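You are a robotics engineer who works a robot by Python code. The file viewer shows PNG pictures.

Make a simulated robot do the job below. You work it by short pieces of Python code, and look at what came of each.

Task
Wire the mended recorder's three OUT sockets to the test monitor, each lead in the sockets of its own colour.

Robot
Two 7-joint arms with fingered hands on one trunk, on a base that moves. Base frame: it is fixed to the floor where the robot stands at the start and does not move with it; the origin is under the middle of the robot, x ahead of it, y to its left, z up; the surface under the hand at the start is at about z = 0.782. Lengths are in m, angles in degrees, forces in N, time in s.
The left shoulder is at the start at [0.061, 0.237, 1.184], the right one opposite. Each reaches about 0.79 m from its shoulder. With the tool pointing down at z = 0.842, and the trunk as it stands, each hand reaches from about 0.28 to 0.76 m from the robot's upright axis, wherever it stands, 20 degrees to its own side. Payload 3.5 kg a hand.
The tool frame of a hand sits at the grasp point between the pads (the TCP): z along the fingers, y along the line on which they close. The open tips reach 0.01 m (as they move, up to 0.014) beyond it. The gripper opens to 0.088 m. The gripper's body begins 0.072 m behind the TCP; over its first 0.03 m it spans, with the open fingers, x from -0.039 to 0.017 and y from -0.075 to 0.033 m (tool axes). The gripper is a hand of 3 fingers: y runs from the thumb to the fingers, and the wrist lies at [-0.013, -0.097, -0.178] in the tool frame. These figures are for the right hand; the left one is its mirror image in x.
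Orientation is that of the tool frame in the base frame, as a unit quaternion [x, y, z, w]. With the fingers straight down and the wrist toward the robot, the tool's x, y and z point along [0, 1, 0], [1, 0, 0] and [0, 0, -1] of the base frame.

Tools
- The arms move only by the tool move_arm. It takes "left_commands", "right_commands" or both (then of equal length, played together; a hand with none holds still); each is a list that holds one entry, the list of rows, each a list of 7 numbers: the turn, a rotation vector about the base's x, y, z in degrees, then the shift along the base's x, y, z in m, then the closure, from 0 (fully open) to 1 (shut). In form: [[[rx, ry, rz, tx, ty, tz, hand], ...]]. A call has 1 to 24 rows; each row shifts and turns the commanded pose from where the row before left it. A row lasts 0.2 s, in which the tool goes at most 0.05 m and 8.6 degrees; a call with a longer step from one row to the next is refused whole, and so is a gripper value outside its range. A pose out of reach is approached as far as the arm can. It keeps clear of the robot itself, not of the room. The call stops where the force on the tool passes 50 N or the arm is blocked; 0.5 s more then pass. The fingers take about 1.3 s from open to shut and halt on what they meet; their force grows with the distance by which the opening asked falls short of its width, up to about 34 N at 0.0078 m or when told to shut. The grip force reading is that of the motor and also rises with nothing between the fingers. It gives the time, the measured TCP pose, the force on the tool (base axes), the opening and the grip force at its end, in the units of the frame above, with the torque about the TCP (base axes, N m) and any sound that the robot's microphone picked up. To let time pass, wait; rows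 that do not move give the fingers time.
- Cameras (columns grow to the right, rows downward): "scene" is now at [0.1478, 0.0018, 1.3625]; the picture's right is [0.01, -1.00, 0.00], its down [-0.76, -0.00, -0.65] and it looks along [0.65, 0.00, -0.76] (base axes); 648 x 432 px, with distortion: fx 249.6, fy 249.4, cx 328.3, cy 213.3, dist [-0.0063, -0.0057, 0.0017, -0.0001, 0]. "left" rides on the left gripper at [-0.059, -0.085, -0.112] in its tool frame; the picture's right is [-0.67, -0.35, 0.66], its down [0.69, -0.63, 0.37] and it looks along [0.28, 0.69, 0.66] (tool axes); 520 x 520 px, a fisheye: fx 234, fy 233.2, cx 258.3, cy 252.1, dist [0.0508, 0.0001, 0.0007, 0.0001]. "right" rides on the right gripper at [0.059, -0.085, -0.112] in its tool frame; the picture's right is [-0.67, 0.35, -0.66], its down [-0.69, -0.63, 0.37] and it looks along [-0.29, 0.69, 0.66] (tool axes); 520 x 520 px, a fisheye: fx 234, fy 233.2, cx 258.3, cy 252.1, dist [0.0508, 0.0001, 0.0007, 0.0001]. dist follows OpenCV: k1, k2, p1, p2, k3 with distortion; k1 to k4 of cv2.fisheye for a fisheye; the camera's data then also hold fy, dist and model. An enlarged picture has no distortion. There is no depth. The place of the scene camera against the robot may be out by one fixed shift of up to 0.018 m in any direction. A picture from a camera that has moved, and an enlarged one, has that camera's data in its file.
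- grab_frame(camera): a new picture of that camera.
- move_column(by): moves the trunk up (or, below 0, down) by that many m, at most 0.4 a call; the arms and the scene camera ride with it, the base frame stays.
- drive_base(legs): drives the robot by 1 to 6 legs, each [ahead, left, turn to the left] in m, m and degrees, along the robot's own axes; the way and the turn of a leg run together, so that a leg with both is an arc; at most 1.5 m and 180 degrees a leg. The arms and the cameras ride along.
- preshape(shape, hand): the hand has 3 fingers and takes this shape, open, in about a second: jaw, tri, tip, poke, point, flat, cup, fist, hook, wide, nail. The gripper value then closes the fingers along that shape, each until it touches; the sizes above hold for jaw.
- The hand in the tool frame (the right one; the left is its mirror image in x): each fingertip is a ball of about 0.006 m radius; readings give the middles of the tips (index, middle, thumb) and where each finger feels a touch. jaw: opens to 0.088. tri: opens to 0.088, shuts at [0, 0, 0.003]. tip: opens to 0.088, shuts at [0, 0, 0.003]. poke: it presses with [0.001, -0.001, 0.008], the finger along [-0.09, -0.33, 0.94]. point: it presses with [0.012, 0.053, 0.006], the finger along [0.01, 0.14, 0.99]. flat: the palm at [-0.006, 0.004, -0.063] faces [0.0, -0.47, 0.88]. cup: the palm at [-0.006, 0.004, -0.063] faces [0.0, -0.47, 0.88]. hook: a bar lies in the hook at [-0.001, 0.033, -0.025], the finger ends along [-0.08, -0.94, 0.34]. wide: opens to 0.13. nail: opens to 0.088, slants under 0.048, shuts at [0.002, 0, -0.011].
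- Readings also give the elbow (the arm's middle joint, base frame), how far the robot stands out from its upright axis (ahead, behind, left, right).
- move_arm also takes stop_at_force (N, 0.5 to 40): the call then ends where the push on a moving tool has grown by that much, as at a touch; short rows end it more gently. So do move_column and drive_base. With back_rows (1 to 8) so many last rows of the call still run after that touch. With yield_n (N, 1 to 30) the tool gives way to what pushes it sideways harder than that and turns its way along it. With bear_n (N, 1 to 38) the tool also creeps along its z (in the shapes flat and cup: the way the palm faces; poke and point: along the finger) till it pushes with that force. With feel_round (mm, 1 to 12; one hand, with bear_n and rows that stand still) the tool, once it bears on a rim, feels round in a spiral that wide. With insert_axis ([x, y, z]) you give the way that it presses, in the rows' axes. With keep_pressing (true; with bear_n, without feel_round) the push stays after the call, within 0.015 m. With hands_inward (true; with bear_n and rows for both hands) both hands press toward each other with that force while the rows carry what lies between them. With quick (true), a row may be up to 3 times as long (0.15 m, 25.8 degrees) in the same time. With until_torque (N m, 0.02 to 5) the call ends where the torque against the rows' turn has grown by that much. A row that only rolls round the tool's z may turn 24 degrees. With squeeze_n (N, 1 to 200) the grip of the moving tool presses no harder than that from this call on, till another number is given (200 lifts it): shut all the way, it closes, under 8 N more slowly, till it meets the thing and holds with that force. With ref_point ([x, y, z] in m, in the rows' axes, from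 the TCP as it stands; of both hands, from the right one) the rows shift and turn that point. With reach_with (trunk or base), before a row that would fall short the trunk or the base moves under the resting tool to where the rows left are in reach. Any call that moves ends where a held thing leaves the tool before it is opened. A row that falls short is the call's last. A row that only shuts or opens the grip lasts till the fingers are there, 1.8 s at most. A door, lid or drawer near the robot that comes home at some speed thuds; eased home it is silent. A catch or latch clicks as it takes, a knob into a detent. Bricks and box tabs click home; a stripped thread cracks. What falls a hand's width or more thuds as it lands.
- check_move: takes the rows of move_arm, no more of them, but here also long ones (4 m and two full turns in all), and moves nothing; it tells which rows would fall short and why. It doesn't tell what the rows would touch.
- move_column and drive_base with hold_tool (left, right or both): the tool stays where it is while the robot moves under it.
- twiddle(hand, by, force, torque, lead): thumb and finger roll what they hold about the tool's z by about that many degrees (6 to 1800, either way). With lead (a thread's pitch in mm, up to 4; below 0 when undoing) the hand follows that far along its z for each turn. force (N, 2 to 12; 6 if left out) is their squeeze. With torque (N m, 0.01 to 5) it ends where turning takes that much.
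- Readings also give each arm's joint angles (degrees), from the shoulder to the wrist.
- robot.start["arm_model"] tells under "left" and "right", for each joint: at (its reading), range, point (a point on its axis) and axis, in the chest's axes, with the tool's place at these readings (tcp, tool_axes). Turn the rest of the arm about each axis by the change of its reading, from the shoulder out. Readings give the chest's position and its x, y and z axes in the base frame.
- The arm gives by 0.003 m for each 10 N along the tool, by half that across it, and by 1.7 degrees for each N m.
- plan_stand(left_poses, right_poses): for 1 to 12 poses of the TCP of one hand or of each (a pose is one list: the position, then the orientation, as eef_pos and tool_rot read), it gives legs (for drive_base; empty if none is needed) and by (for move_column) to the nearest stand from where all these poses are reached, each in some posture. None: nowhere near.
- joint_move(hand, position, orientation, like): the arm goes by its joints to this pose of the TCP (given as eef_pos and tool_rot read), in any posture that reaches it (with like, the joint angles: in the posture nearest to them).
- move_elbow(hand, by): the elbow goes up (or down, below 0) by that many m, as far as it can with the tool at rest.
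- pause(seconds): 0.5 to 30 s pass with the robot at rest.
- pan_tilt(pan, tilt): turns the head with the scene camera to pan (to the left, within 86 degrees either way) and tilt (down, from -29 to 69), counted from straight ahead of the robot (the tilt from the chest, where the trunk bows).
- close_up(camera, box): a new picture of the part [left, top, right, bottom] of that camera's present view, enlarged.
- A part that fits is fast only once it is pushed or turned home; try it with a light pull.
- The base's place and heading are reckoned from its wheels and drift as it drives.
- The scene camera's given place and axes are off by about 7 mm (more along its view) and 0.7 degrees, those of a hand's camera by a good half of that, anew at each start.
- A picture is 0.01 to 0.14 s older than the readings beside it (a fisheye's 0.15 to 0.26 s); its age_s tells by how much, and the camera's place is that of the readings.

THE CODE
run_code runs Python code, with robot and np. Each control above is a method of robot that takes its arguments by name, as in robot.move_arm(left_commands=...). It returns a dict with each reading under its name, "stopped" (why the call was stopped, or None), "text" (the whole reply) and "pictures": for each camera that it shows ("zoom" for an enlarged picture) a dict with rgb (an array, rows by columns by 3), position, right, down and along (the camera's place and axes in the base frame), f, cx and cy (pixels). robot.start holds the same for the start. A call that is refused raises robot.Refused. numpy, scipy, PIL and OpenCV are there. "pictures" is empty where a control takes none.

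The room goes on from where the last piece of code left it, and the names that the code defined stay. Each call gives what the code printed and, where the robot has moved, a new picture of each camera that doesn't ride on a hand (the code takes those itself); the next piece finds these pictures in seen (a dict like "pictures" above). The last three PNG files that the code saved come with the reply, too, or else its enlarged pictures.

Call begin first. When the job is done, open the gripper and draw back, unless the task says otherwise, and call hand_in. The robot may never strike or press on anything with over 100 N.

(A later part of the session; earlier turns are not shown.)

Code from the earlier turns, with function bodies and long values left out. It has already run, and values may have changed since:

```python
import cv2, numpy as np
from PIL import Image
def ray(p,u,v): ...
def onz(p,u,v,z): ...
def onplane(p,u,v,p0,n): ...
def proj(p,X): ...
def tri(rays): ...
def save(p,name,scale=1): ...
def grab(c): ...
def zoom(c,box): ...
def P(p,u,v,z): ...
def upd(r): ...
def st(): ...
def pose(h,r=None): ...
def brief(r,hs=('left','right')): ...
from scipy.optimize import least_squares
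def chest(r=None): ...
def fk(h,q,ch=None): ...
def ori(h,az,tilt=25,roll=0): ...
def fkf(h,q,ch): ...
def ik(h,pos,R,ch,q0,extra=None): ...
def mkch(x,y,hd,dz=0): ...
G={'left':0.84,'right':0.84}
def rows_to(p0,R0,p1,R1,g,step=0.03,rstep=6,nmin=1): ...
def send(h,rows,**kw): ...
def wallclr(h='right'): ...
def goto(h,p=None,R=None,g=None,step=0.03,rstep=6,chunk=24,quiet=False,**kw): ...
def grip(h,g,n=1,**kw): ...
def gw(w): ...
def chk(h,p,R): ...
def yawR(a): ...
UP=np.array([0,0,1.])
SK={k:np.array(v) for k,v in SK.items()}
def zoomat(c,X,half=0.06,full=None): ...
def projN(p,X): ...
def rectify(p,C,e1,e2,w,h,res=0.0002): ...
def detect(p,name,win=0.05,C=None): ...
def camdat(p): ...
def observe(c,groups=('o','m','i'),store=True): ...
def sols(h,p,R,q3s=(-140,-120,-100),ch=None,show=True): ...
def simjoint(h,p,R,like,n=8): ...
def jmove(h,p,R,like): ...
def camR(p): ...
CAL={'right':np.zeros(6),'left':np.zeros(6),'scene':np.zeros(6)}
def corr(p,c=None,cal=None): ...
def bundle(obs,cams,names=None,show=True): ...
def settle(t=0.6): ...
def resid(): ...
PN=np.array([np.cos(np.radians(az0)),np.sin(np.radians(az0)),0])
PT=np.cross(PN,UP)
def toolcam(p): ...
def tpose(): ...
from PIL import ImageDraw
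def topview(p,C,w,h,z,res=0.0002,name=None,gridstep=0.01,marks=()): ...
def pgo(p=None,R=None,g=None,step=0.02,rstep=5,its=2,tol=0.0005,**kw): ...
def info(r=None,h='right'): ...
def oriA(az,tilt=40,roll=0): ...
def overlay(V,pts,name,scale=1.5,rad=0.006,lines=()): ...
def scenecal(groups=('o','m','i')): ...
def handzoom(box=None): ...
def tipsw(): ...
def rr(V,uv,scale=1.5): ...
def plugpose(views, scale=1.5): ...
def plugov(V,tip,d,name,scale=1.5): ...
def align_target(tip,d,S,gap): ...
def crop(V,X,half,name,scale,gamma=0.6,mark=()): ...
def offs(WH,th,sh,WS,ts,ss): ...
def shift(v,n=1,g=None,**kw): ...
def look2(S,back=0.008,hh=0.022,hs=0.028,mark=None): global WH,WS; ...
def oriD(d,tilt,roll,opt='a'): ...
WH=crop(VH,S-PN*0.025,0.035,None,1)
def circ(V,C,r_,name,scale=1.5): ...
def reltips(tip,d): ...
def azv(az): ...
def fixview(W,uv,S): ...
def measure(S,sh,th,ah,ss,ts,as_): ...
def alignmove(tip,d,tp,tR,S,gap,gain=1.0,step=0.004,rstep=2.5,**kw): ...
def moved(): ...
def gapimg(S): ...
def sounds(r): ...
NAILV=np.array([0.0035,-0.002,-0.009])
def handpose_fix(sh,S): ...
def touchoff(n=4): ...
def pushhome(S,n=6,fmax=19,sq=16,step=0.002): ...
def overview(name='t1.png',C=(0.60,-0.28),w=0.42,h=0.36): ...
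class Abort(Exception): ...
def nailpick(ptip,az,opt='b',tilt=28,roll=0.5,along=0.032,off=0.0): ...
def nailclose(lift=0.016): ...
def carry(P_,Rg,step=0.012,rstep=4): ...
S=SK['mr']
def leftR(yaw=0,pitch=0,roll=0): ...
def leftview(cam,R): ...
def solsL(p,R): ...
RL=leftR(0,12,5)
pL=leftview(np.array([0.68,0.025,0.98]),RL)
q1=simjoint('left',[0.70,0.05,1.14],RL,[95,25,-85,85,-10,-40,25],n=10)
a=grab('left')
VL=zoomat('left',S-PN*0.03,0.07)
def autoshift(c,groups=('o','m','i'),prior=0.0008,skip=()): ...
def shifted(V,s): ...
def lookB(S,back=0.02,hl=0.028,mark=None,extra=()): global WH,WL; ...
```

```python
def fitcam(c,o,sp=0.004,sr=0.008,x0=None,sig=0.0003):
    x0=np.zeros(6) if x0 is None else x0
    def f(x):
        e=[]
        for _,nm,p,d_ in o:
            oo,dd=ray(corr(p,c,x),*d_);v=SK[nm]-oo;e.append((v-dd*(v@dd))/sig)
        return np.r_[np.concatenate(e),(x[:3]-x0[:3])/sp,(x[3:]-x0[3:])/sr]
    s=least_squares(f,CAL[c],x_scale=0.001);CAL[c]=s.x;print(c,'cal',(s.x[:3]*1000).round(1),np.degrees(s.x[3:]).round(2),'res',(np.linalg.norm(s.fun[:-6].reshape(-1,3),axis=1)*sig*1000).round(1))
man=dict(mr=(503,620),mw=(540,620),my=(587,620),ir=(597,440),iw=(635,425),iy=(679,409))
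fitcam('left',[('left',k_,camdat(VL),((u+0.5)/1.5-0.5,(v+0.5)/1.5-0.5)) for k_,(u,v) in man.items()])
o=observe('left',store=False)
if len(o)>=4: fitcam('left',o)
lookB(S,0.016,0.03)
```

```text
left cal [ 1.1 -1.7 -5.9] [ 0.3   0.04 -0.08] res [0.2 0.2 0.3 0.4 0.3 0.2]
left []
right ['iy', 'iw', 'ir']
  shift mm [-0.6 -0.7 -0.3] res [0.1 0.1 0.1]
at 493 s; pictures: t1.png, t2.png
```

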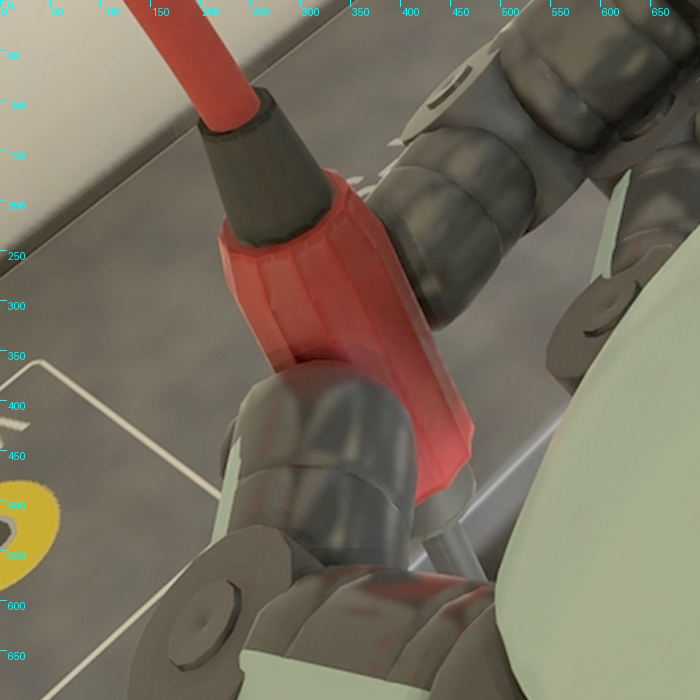

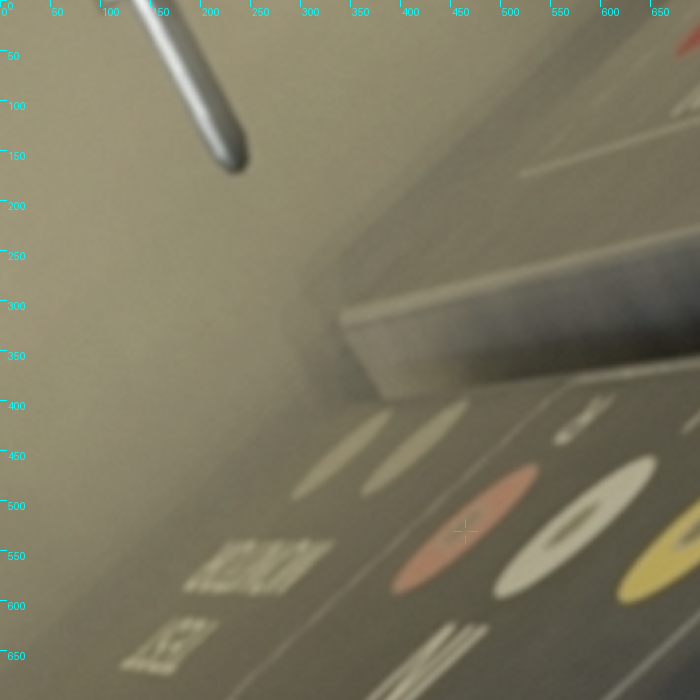

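```python
def measureB(S,sl,tl,al,ha,hb):
    L=fixview(WL,sl,S) if sl is not None else WL
    o1,da=rr(WH,ha,1);_,db=rr(WH,hb,1);n1=np.cross(da,db);n1/=np.linalg.norm(n1)
    o2,dt=rr(L,tl,1);_,dl=rr(L,al,1);n2=np.cross(dt,dl);n2/=np.linalg.norm(n2)
    tip=o2+dt*((o1-o2)@n1)/(dt@n1);d=np.cross(n1,n2);d/=np.linalg.norm(d);d*=np.sign(d@PN)
    o=tip-S;tp,tR=toolcam(WH)
    print('tip-socket mm: axial %.1f right %.1f up %.1f'%(o@PN*1000,o@PT*1000,o[2]*1000),'az %.1f el %.1f'%(np.degrees(np.arctan2(d[1],d[0])),np.degrees(np.arcsin(d[2]))),'plane angle %.0f'%np.degrees(np.arccos(abs(n1@n2))))
    print('in tool: tip',tR.inv().apply(tip-tp),'d',tR.inv().apply(d),'mid',tR.inv().apply(tip-d*0.032-tp))
    return tip,d,tp,tR
m=measureB(S,(465.5,529),(240,172),(154.5,0),(236,110),(459,563))
plugov(WH,m[0],m[1],'t3.png',1)
```

```text
tip-socket mm: axial -30.1 right 3.9 up -0.9 az 4.6 el 7.1 plane angle 80
in tool: tip [-0.0253 -0.0029  0.0036] d [-0.9239 -0.0671  0.3766] mid [ 0.0042 -0.0007 -0.0085]
at 493 s; pictures: t3.png
```

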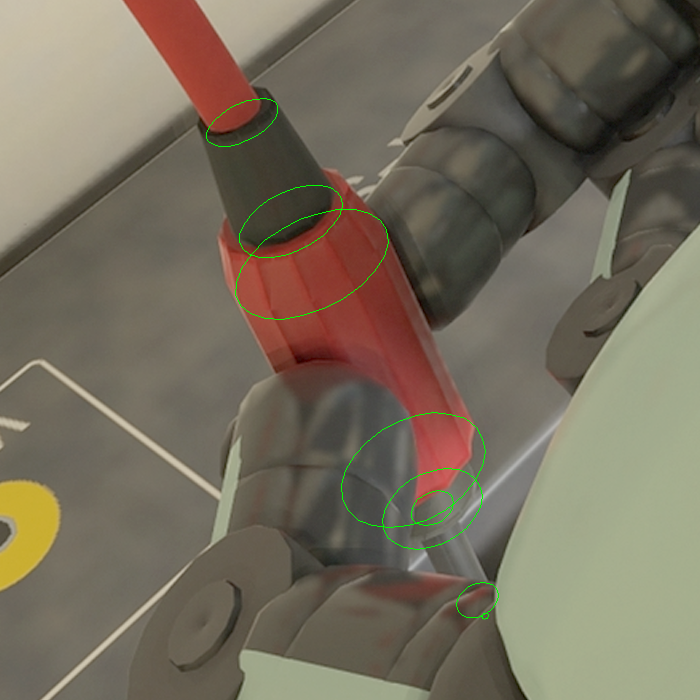

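```python
import inspect
S=SK['mr']
alignmove(*m,S,0.008,stop_at_force=5)
lookB(S,back=0.015)
print(st()['right_elbow'])
f=grab('left');save(f['rgb'],'t3.png')
```

```text
None
[93.4, 66.9, -123.5, 60.5, -43.2, 55.5, 35.2] 0.0075 3.8 [0.21, -0.05, -0.09]
right ['iy', 'iw', 'ir']
  shift mm [-0.6 -1.9 -0.2] res [0.  0.2 0.2]
[0.4306, -0.2965, 1.2299]
at 496 s; pictures: scene, t1.png, t2.png, t3.png
```

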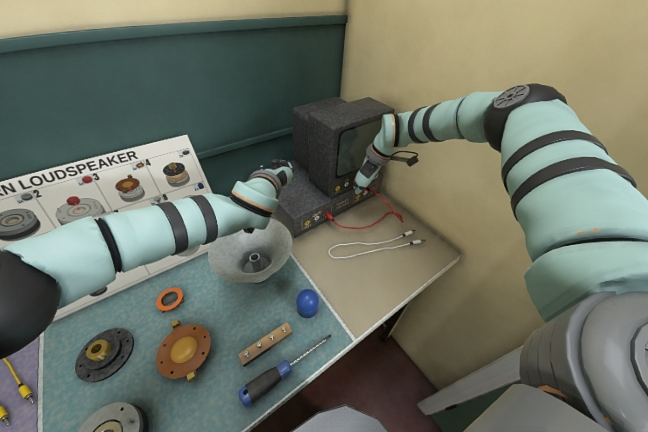

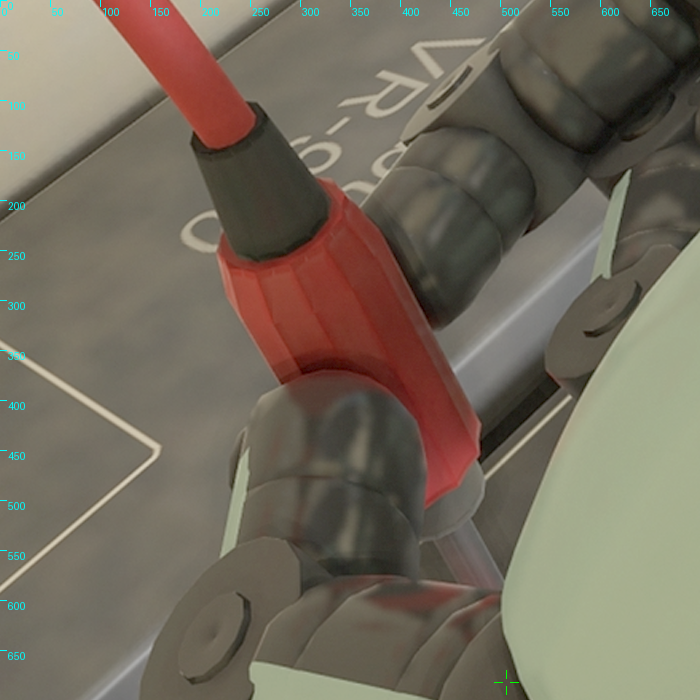

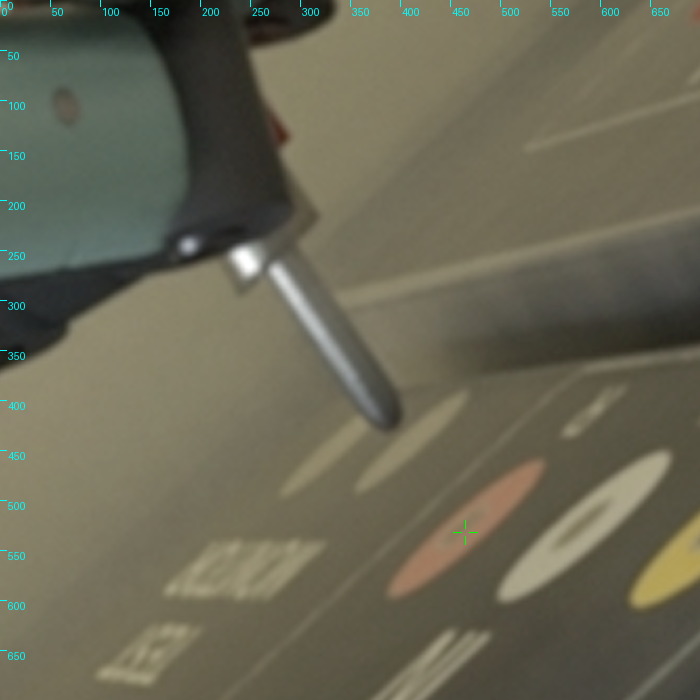

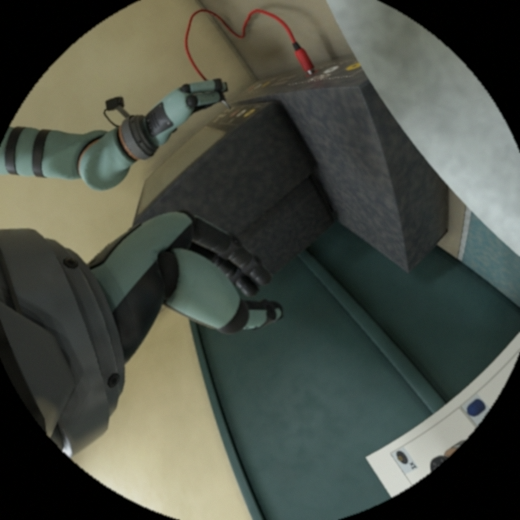

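```python
m=measureB(S,(466.5,528.5),(394,428),(281,257),(228,125),(482,580))
plugov(WH,m[0],m[1],'t1.png',1)
```

```text
tip-socket mm: axial -9.0 right -1.8 up 1.0 az 8.5 el -0.6 plane angle 81
in tool: tip [-0.0257 -0.0014  0.0033] d [-0.9293 -0.016   0.369 ] mid [ 0.004  -0.0009 -0.0085]
at 496 s; pictures: t1.png
```

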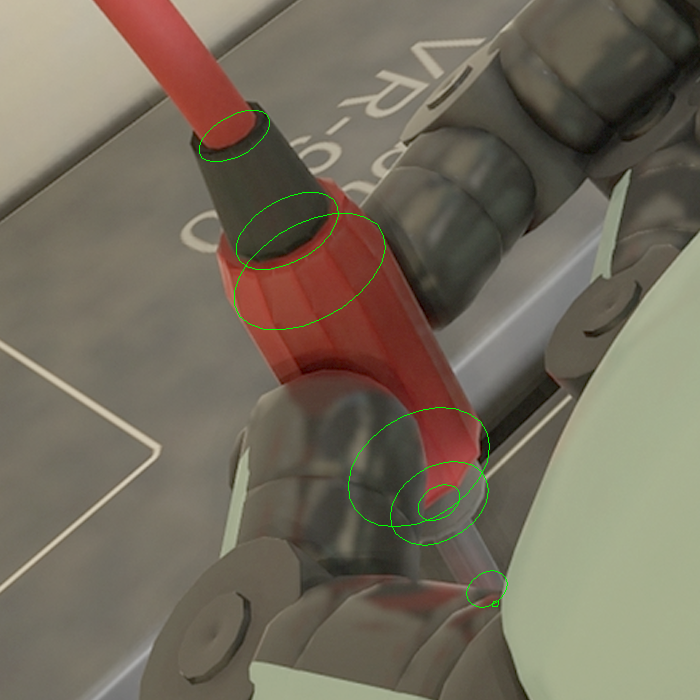

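```python
alignmove(*m,S,0.0025,gain=0.6,stop_at_force=3)
lookB(S,back=0.008,hl=0.02)
```

```text
None
[92.8, 65.7, -123.3, 58.8, -42.7, 55.1, 36.7] 0.0075 3.5 [0.04, 0.65, 0.15]
right ['oy', 'ow', 'iy', 'iw', 'ir']
  shift mm [-1.9  0.1 -0.3] res [0.1 0.2 0.1 0.2 0.1]
at 497 s; pictures: scene, t1.png, t2.png
```

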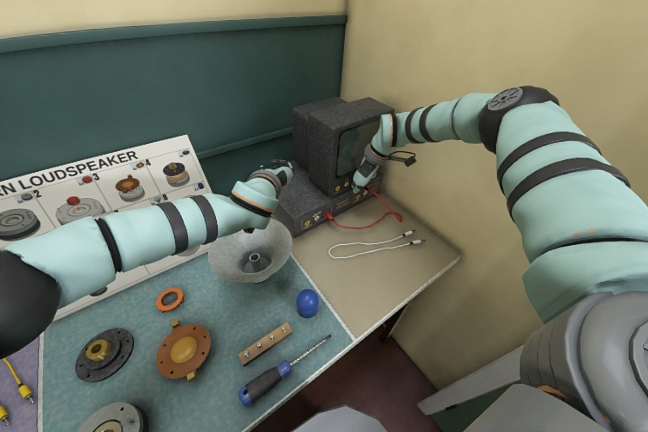

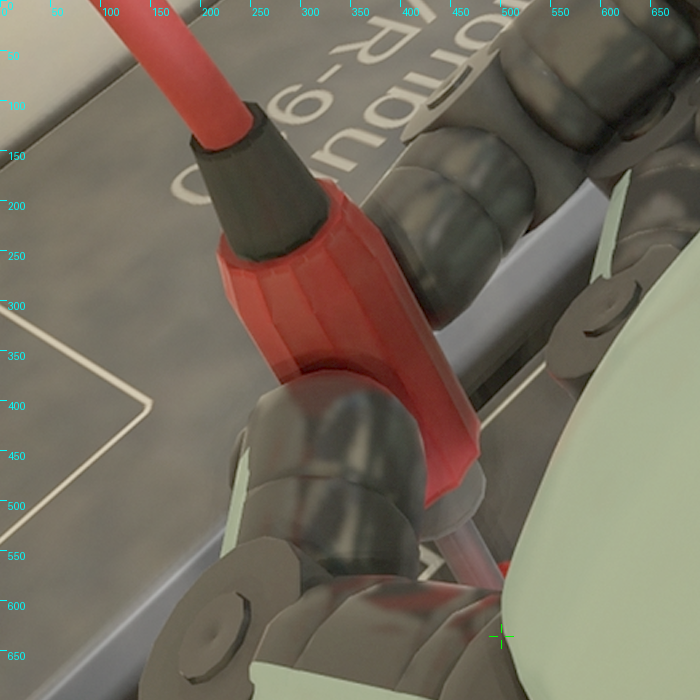

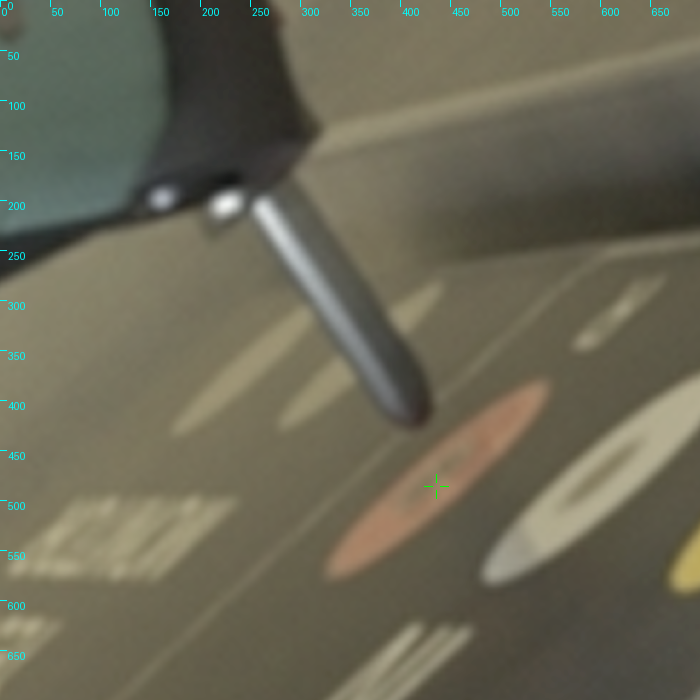

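```python
m=measureB(S,(437.5,478.5),(421,424),(273,192),(228,125),(482,580))
L=fixview(WL,(437.5,478.5),S)
for nm,v in (('PN',PN),('PT',PT),('UP',UP)):
    print(nm,(projN(corr(L),S+v*0.001)[0]-projN(corr(L),S)[0]).round(1),(projN(corr(WH),S+v*0.001)[0]-projN(corr(WH),S)[0]).round(1))
f=grab('right');save(f['rgb'],'t3.png')
```

```text
tip-socket mm: axial -2.8 right -1.1 up -0.6 az 6.5 el -0.1 plane angle 81
in tool: tip [-0.0259 -0.0012  0.0037] d [-0.9305 -0.0197  0.3657] mid [ 0.0039 -0.0005 -0.008 ]
PN [10.6 16.8] [4.  7.5]
PT [-4.6  0.1] [-8.   8.6]
UP [-12.9  12.1] [7.9 5.1]
at 497 s; pictures: t3.png
```

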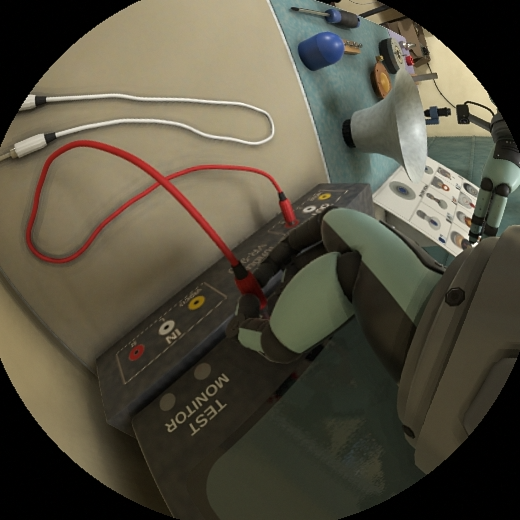

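```python
def ringov(V,S,name,rs=(0.0023,0.0083)):
    q=corr(V);I=Image.fromarray(V['rgb']);dr=ImageDraw.Draw(I);an=np.linspace(0,2*np.pi,49)
    for r_ in rs:
        uv=projN(q,S+r_*(np.cos(an)[:,None]*PT+np.sin(an)[:,None]*UP));dr.line([tuple(x) for x in uv],fill=(0,255,0))
    I.save(name)
ringov(WH,S,'t3.png')
shift(PT*0.0008+UP*0.0006,1);settle()
p_a=tpose()[0]
r=shift(PN*0.006,6,stop_at_force=4);print(r['stopped'],sounds(r));settle();moved()
lookB(S,back=0.008,hl=0.02)
```

```text
None []
moved ax,right,up [ 5.6 -0.  -0.7] F ax,right,up [-0.8  0.  -0.4] w 0.0067 g 3.4
right ['oy', 'ow', 'iy', 'iw', 'ir']
  shift mm [-1.5 -0.5  0.9] res [0.1 0.3 0.1 0.2 0.1]
at 500 s; pictures: scene, t3.png, t1.png, t2.png
```

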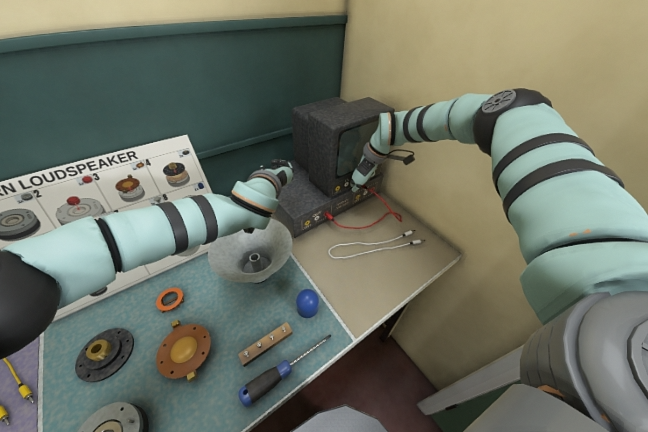

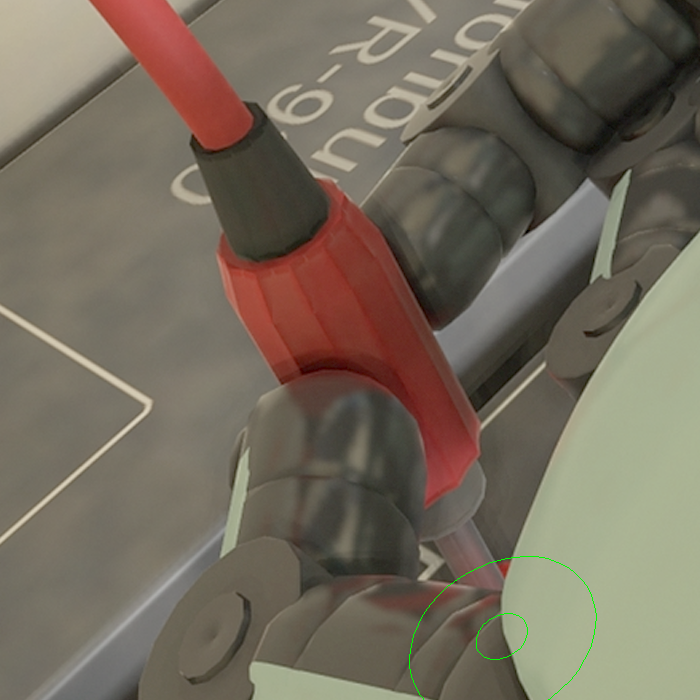

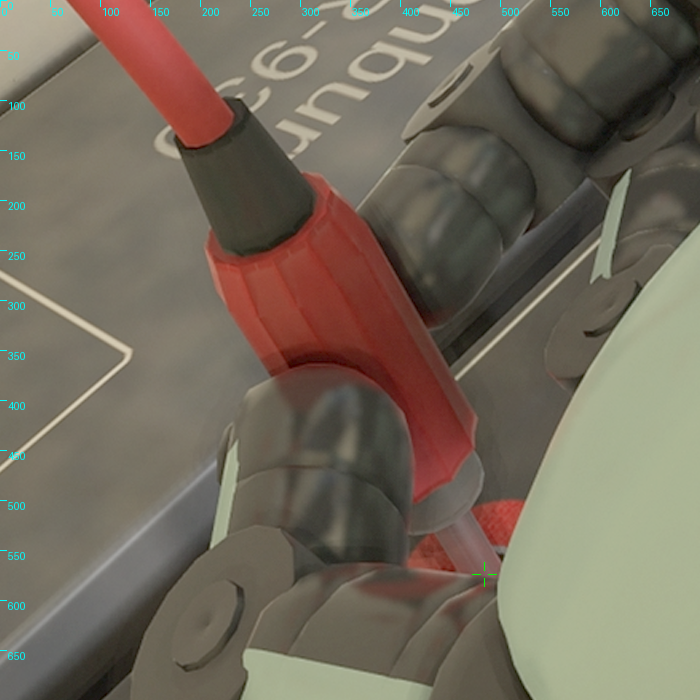

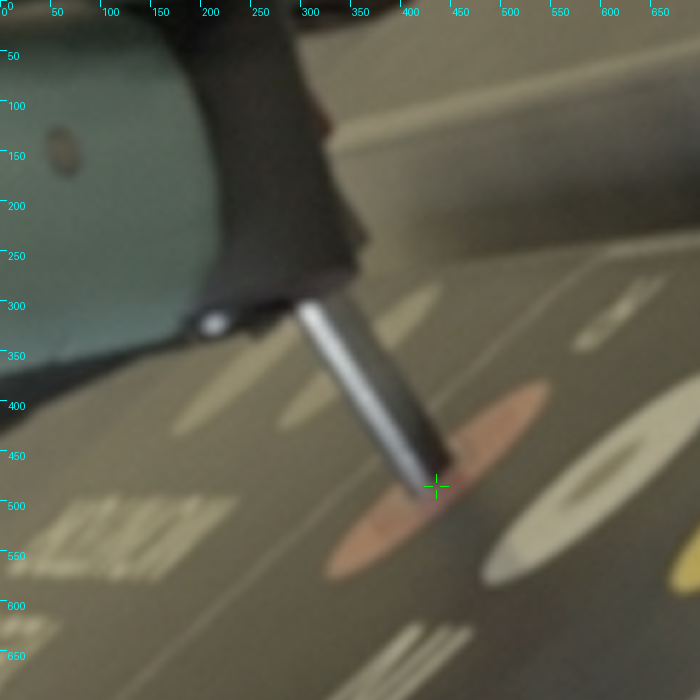

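```python
r=shift(PN*0.007,7,stop_at_force=8,squeeze_n=10);print(r['stopped'],sounds(r));settle();moved()
lookB(S,back=0.012,hl=0.03)
print(st()['right_joint angles'])
f=grab('left');z=zoomat('left',S-PN*0.04+UP*0.07,0.12);save(z['rgb'],'t3.png')
```

```text
None []
moved ax,right,up [11.6 -1.4 -1.3] F ax,right,up [-4.9 -1.3 -1.6] w 0.0069 g 9.9
right ['oy', 'ow', 'iy', 'iw', 'ir']
  shift mm [-1.6 -1.3  1.7] res [0.2 0.3 0.1 0.3 0.2]
[91.6, 63.0, -122.3, 53.4, -42.3, 58.2, 34.8]
at 502 s; pictures: scene, t1.png, t2.png, t3.png
```

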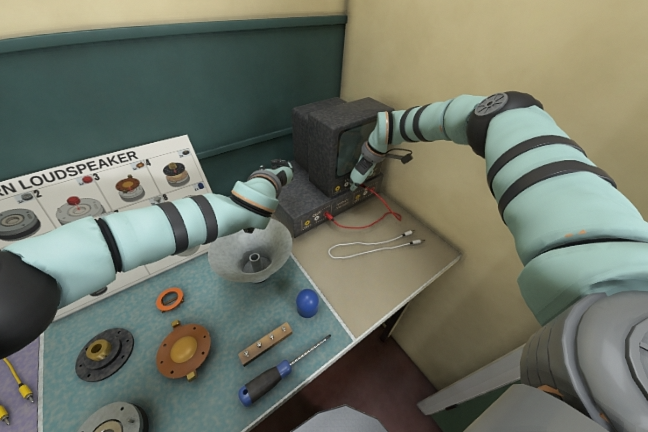

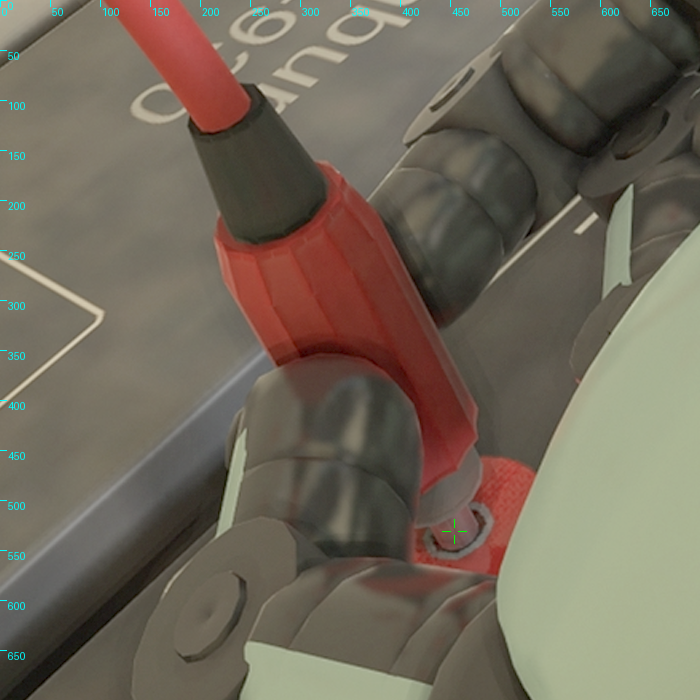

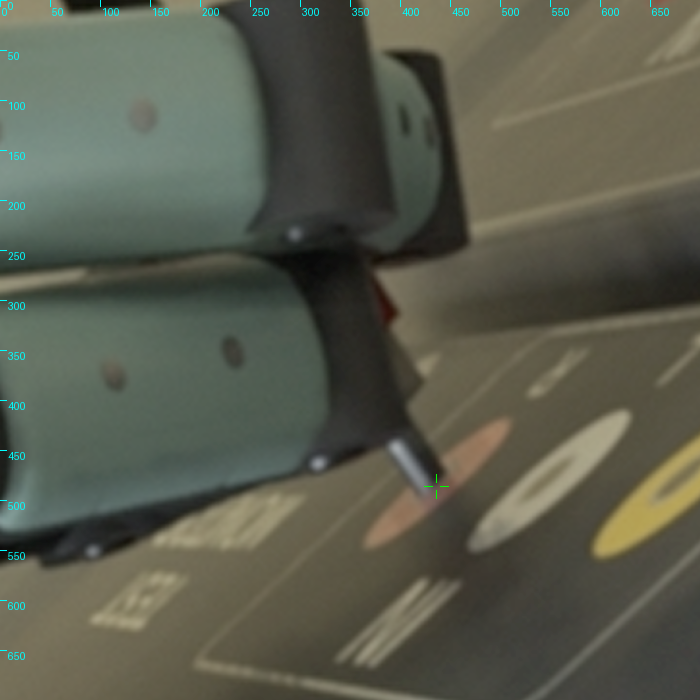

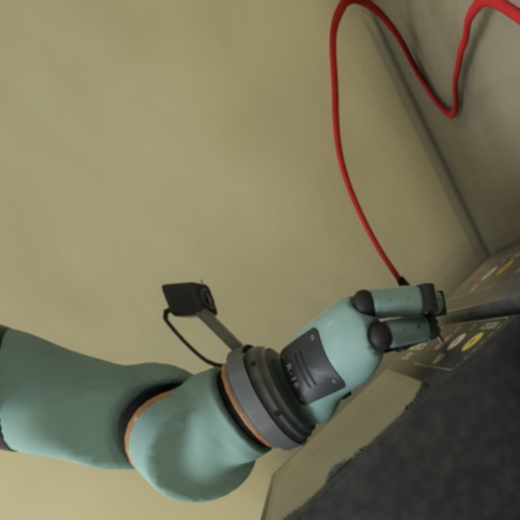

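```python
pushhome(S,n=2,fmax=11,sq=14)
touchoff(2)
print(((tipsw()-S)@np.array([PN,PT,UP]).T*1000).round(1))
lookB(S,back=0.012,hl=0.03)
```

```text
None [] [] moved ax,right,up [12.2 -0.6 -0.5] F ax,right,up [-7.5 -2.  -1.6] w 0.0069 g 14.5
None [] [] moved ax,right,up [13.8 -0.9  0.3] F ax,right,up [-8.9 -1.2 -1.4] w 0.0066 g 13.8
touch-centre (tool) mm [[-2.5, -4.6, 2.6], [-1.3, 4.0, 3.4]] axial [3.4 2.3] perp up [-1.4 -2.6] [[0.0036, 0.0087, -0.0106], [-0.0077, -0.0012, -0.0491], [0.0043, -0.0109, -0.0128]] F [-8.5 -1.3 -1.3]
[[-20.   -9.6  -1.5]
 [-23.4 -17.1  38.9]
 [-20.7   7.5   8.3]]
right ['oy', 'ow', 'iy', 'iw', 'ir']
  shift mm [-0.9 -0.5  0.3] res [0.1 0.3 0.1 0.2 0. ]
at 506 s; pictures: scene, t3.png, t1.png, t2.png
```

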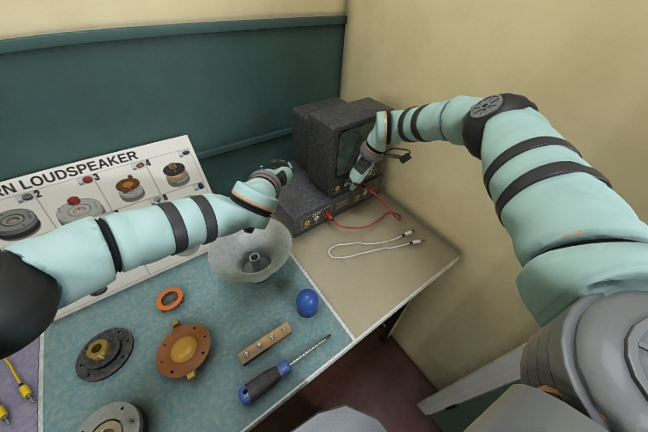

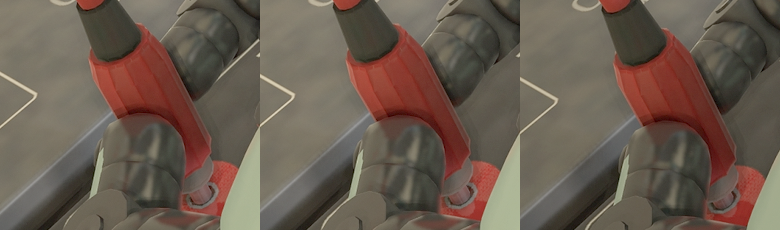

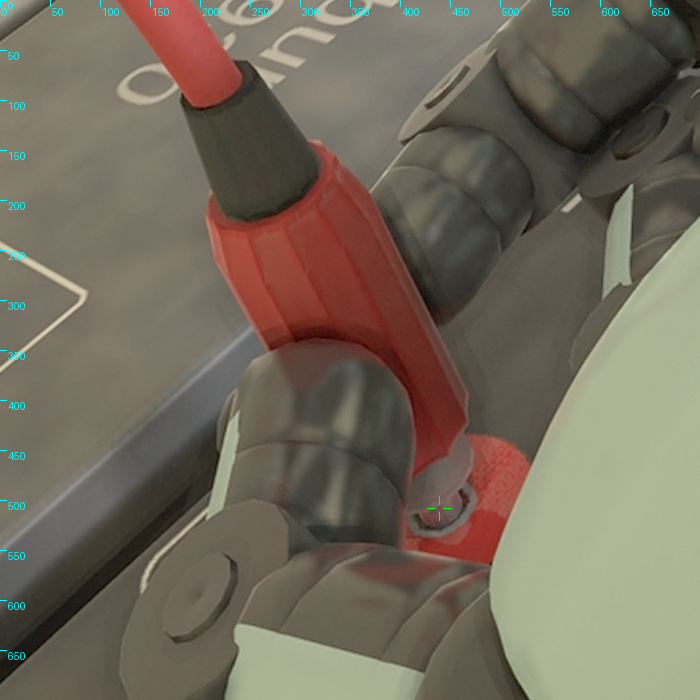

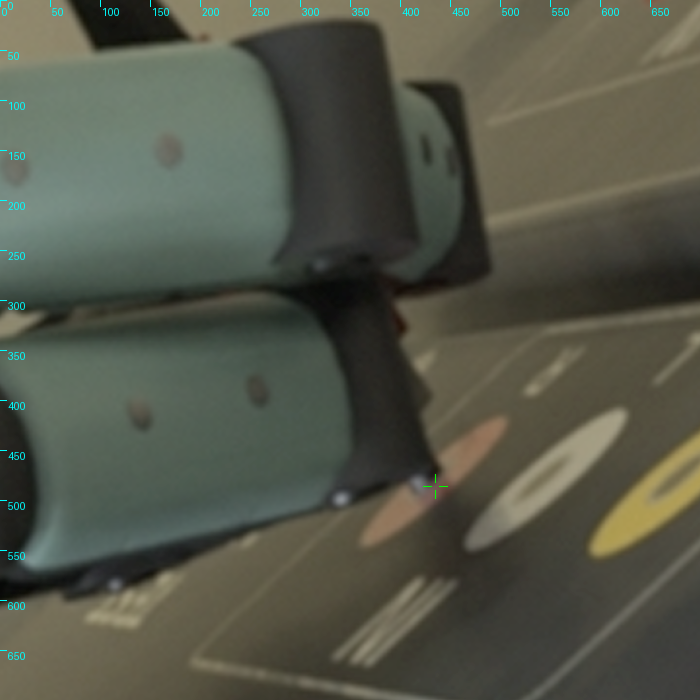

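```python
def regrip(S,show,Rg=None,back=0.002,pc=np.array([0.0035,-0.0015,-0.0102]),depth=0.0435):
    shift(-PN*back,1);settle();print('F',(np.array(st()['right_mean force'])@np.array([PN,PT,UP]).T).round(1))
    grip('right',gw(0.021),squeeze_n=6);settle()
    s=autoshift('right');tp,tR=tpose();Rg=tR if Rg is None else Rg
    gp=S-PN*(depth-0.013+show)-s
    r=send('right',rows_to(tp,tR,gp-Rg.apply(pc),Rg,G['right'],0.004,2.5),stop_at_force=3);print(r['stopped']);settle()
    print(((tipsw()+s-S)@np.array([PN,PT,UP]).T*1000).round(1).tolist(),st().get('right_touch'))
regrip(S,0.004,Rg=ori('right',5.5,26,25))
lookB(S,back=0.02,hl=0.035)
```

```text
F [-4.1 -0.1 -1.1]
right ['oy', 'ow', 'iy', 'iw', 'ir']
  shift mm [-0.3 -0.6  0. ] res [0.1 0.2 0.1 0.2 0. ]
None
[[-32.9, -16.3, -6.4], [-37.7, -12.7, 30.4], [-33.2, 13.0, 10.0]] None
right ['oy', 'ow', 'iy', 'iw', 'ir']
  shift mm [-0.8 -1.1  0.2] res [0.2 0.1 0.  0.2 0.3]
at 511 s; pictures: scene, t1.png, t2.png
```

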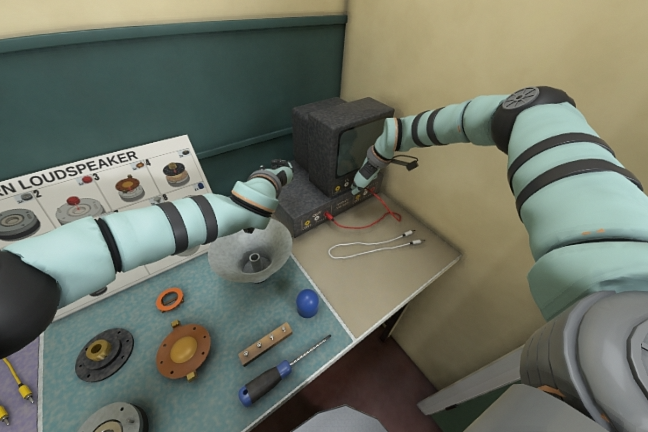

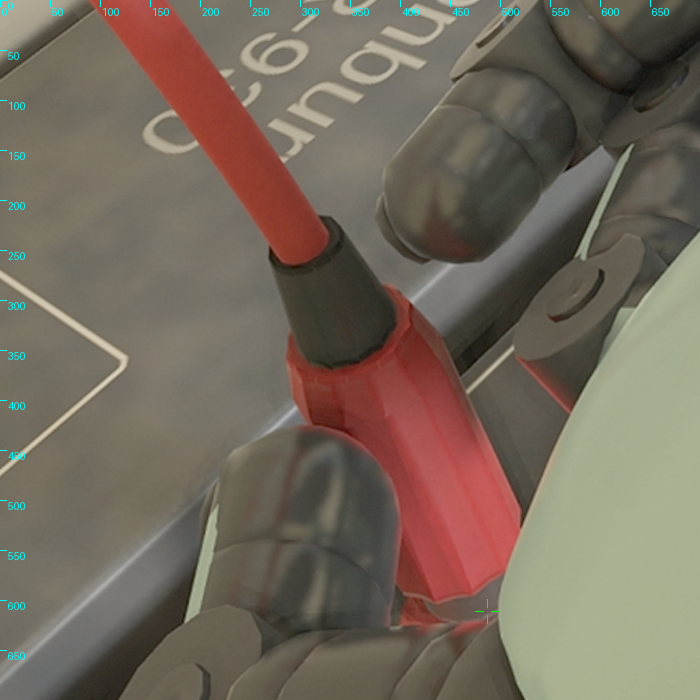

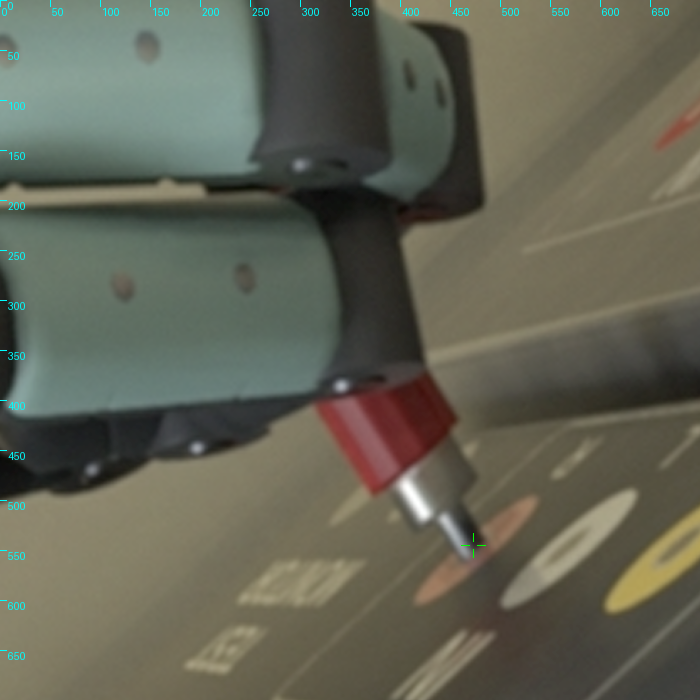

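```python
shift(-PN*0.001+PT*0.001-UP*0.001,1);settle()
grip('right',1.0,squeeze_n=5);settle();touchoff(2)
s=autoshift('right');print(((tipsw()+s-S)@np.array([PN,PT,UP]).T*1000).round(1).tolist(),st()['right_width'])
lookB(S,back=0.02,hl=0.035)
```

```text
touch-centre (tool) mm [[-1.6, -4.2, -0.4], [-0.4, 5.0, 0.6]] axial [1.3 0.6] perp up [ 1.1 -0.4] [[0.0031, 0.0076, -0.0098], [-0.0074, -0.0016, -0.0473], [0.0019, -0.012, -0.0119]] F [-0.9 -0.6  0.2]
right ['oy', 'ow', 'iy', 'iw', 'ir']
  shift mm [-0.8 -0.9  0.2] res [0.3 0.4 0.2 0.3 0.1]
[[-35.3, -7.1, -4.0], [-42.2, -14.9, 34.7], [-35.0, 9.7, 6.5]] 0.0043
right ['oy', 'ow', 'iy', 'iw', 'ir']
  shift mm [-0.8 -0.9  0.2] res [0.3 0.3 0.2 0.3 0.1]
at 515 s; pictures: scene, t1.png, t2.png
```

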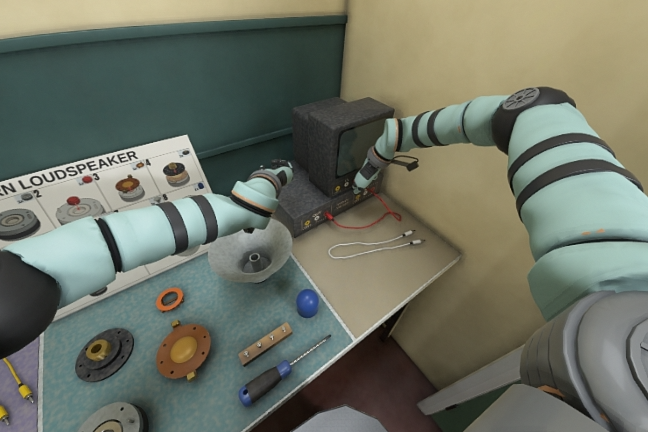

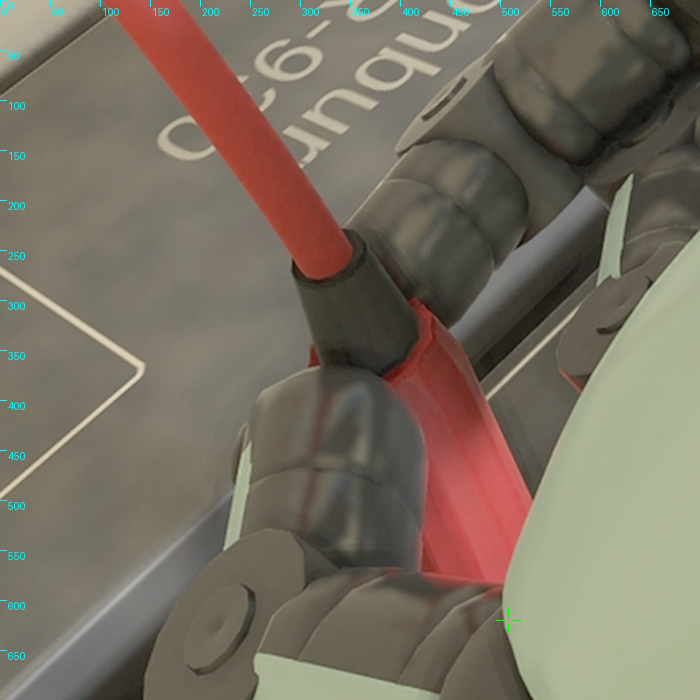

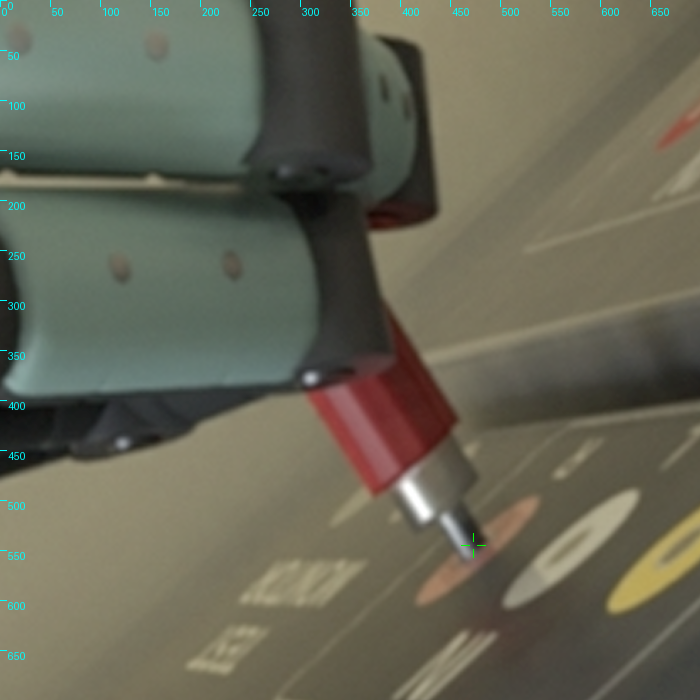

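```python
def pushhome(S,n=6,fmax=19,sq=16,step=0.002):
    global p_a
    p_a=tpose()[0]
    for i in range(n):
        r=shift(PN*step,1,squeeze_n=sq);snd=sounds(r);settle(0.5);snd=snd+sounds(st());print(r['stopped'],snd,end=' ');moved()
        f=-np.array(st()['right_mean force'])@PN
        if r['stopped'] or f>fmax or st()['right_width']<0.0005 or snd: break
pushhome(S,n=7)
lookB(S,back=0.02,hl=0.035)
```

```text
None [] moved ax,right,up [-0.6  0.9 -0.2] F ax,right,up [-4.2 -0.4  0.2] w 0.0042 g 16.1
None [] moved ax,right,up [ 1.2  0.5 -1.6] F ax,right,up [-8.8 -0.3 -0.2] w 0.0045 g 16.2
None [] moved ax,right,up [ 1.7  0.4 -1.4] F ax,right,up [-9.8 -0.6 -0.4] w 0.0045 g 15.9
None ['heard: snap'] moved ax,right,up [ 6.5 -0.2 -1. ] F ax,right,up [-9.6 -0.5  0. ] w 0.0044 g 16.5
right ['oy', 'ow', 'iy', 'iw', 'ir']
  shift mm [-2.2 -1.1  0.1] res [0.1 0.2 0.1 0.2 0.1]
at 519 s; pictures: scene, t1.png, t2.png
```

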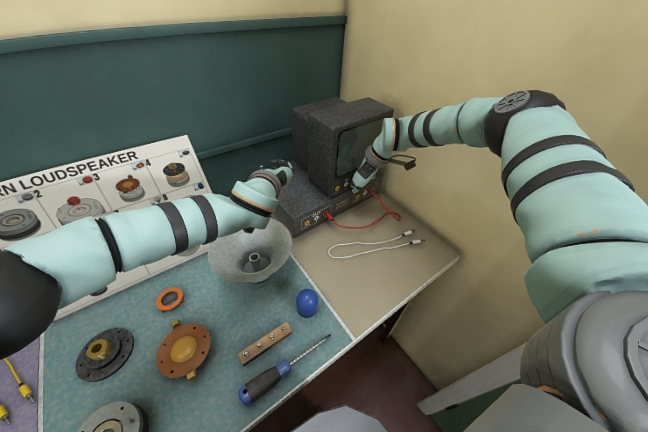

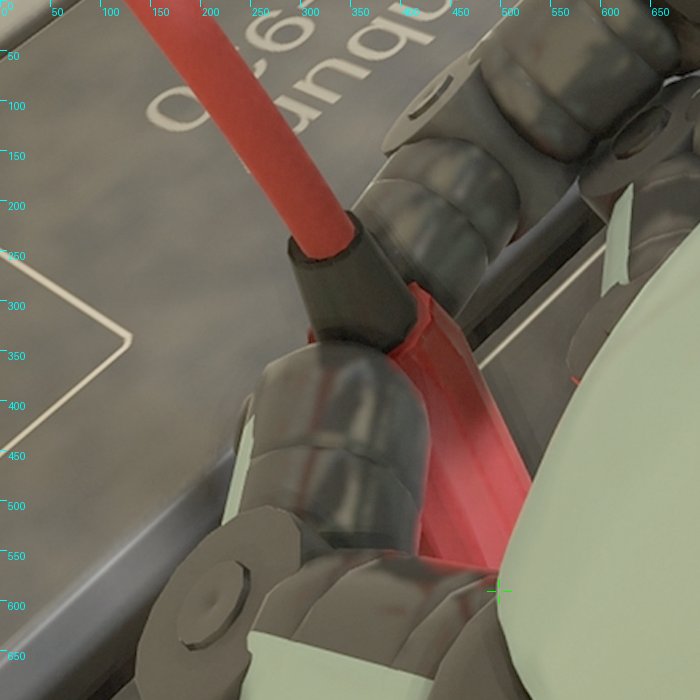

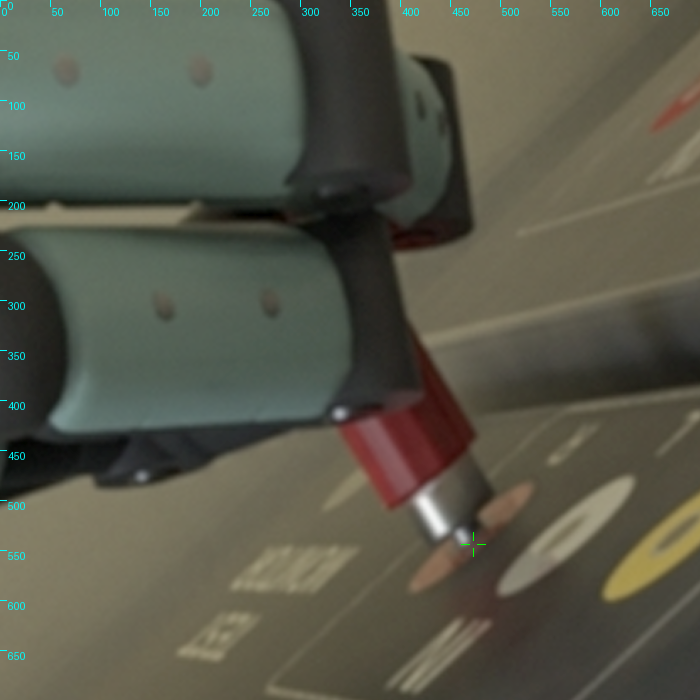

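```python
pushhome(S,n=2,fmax=12.5,step=0.0015)
lookB(S,back=0.02,hl=0.035)
```

```text
None [] moved ax,right,up [ 0.5 -1.3  0.5] F ax,right,up [-9.2 -0.8 -0.1] w 0.0044 g 15.6
None [] moved ax,right,up [ 0.9 -1.   0.2] F ax,right,up [-12.3  -1.6   0. ] w 0.0046 g 16.1
right ['oy', 'ow', 'iy', 'iw', 'ir']
  shift mm [-0.8 -2.4  0.1] res [0.  0.1 0.1 0.2 0.2]
at 521 s; pictures: scene, t1.png, t2.png
```

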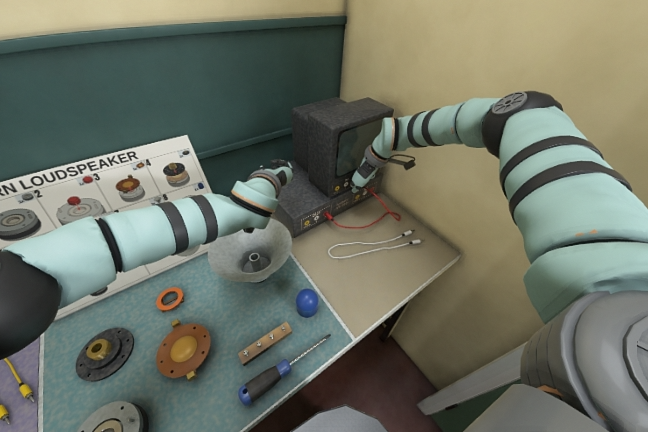

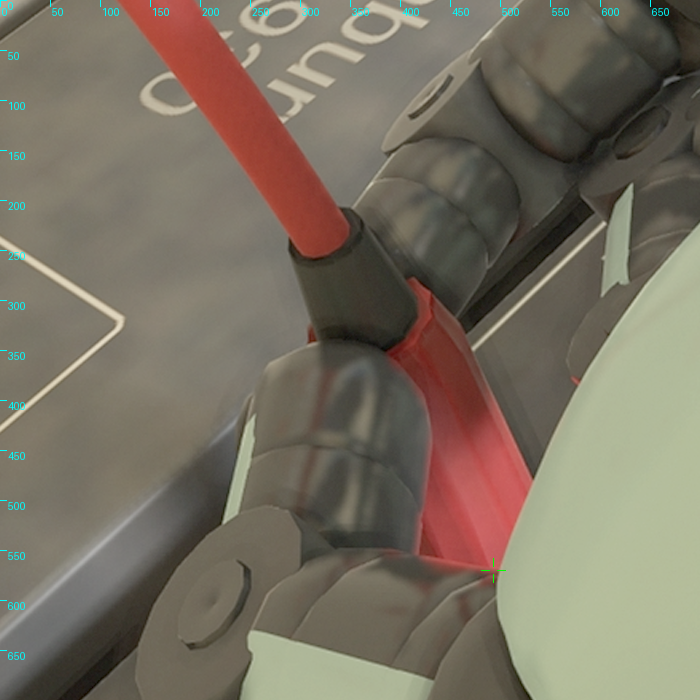

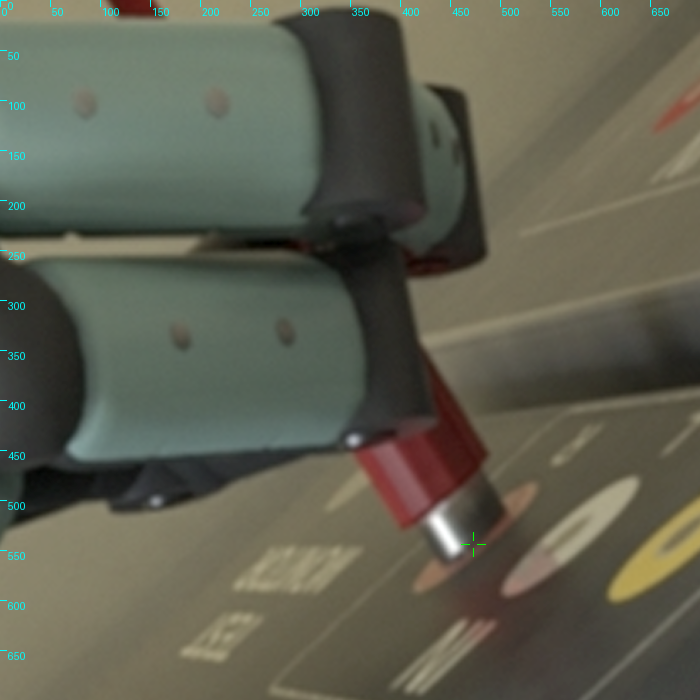

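```python
def letgo(back=0.005,ret=0.04):
    shift(-PN*back,2,squeeze_n=5);settle();print('F',(np.array(st()['right_mean force'])@np.array([PN,PT,UP]).T).round(1))
    grip('right',gw(0.022),squeeze_n=6);settle()
    tp,tR=tpose()
    r=shift(-tR.apply([0,0,1])*ret,4,stop_at_force=4);print(r['stopped']);settle()
letgo()
r=shift(-PN*0.06+UP*0.02-PT*0.02,4);settle();brief(st(),('right',))
z=zoomat('left',S-PN*0.02,0.05);save(z['rgb'],'t2.png')
f=grab('right');save(f['rgb'],'t1.png')
```

```text
F [-3.9 -1.1  0.1]
None
t 529.0 stopped None
right [0.6625, -0.2916, 0.9449] [-0.096, 0.948, -0.199, 0.228] F [0.6, 0.1, 0.4] M [0.04, 0.02, -0.01] w 0.0226 g 0.1 elb [0.3447, -0.3426, 1.2822] q [106.3, 86.4, -126.1, 93.3, -60.8, 42.8, 58.7]
at 529 s; pictures: scene, t2.png, t1.png
```

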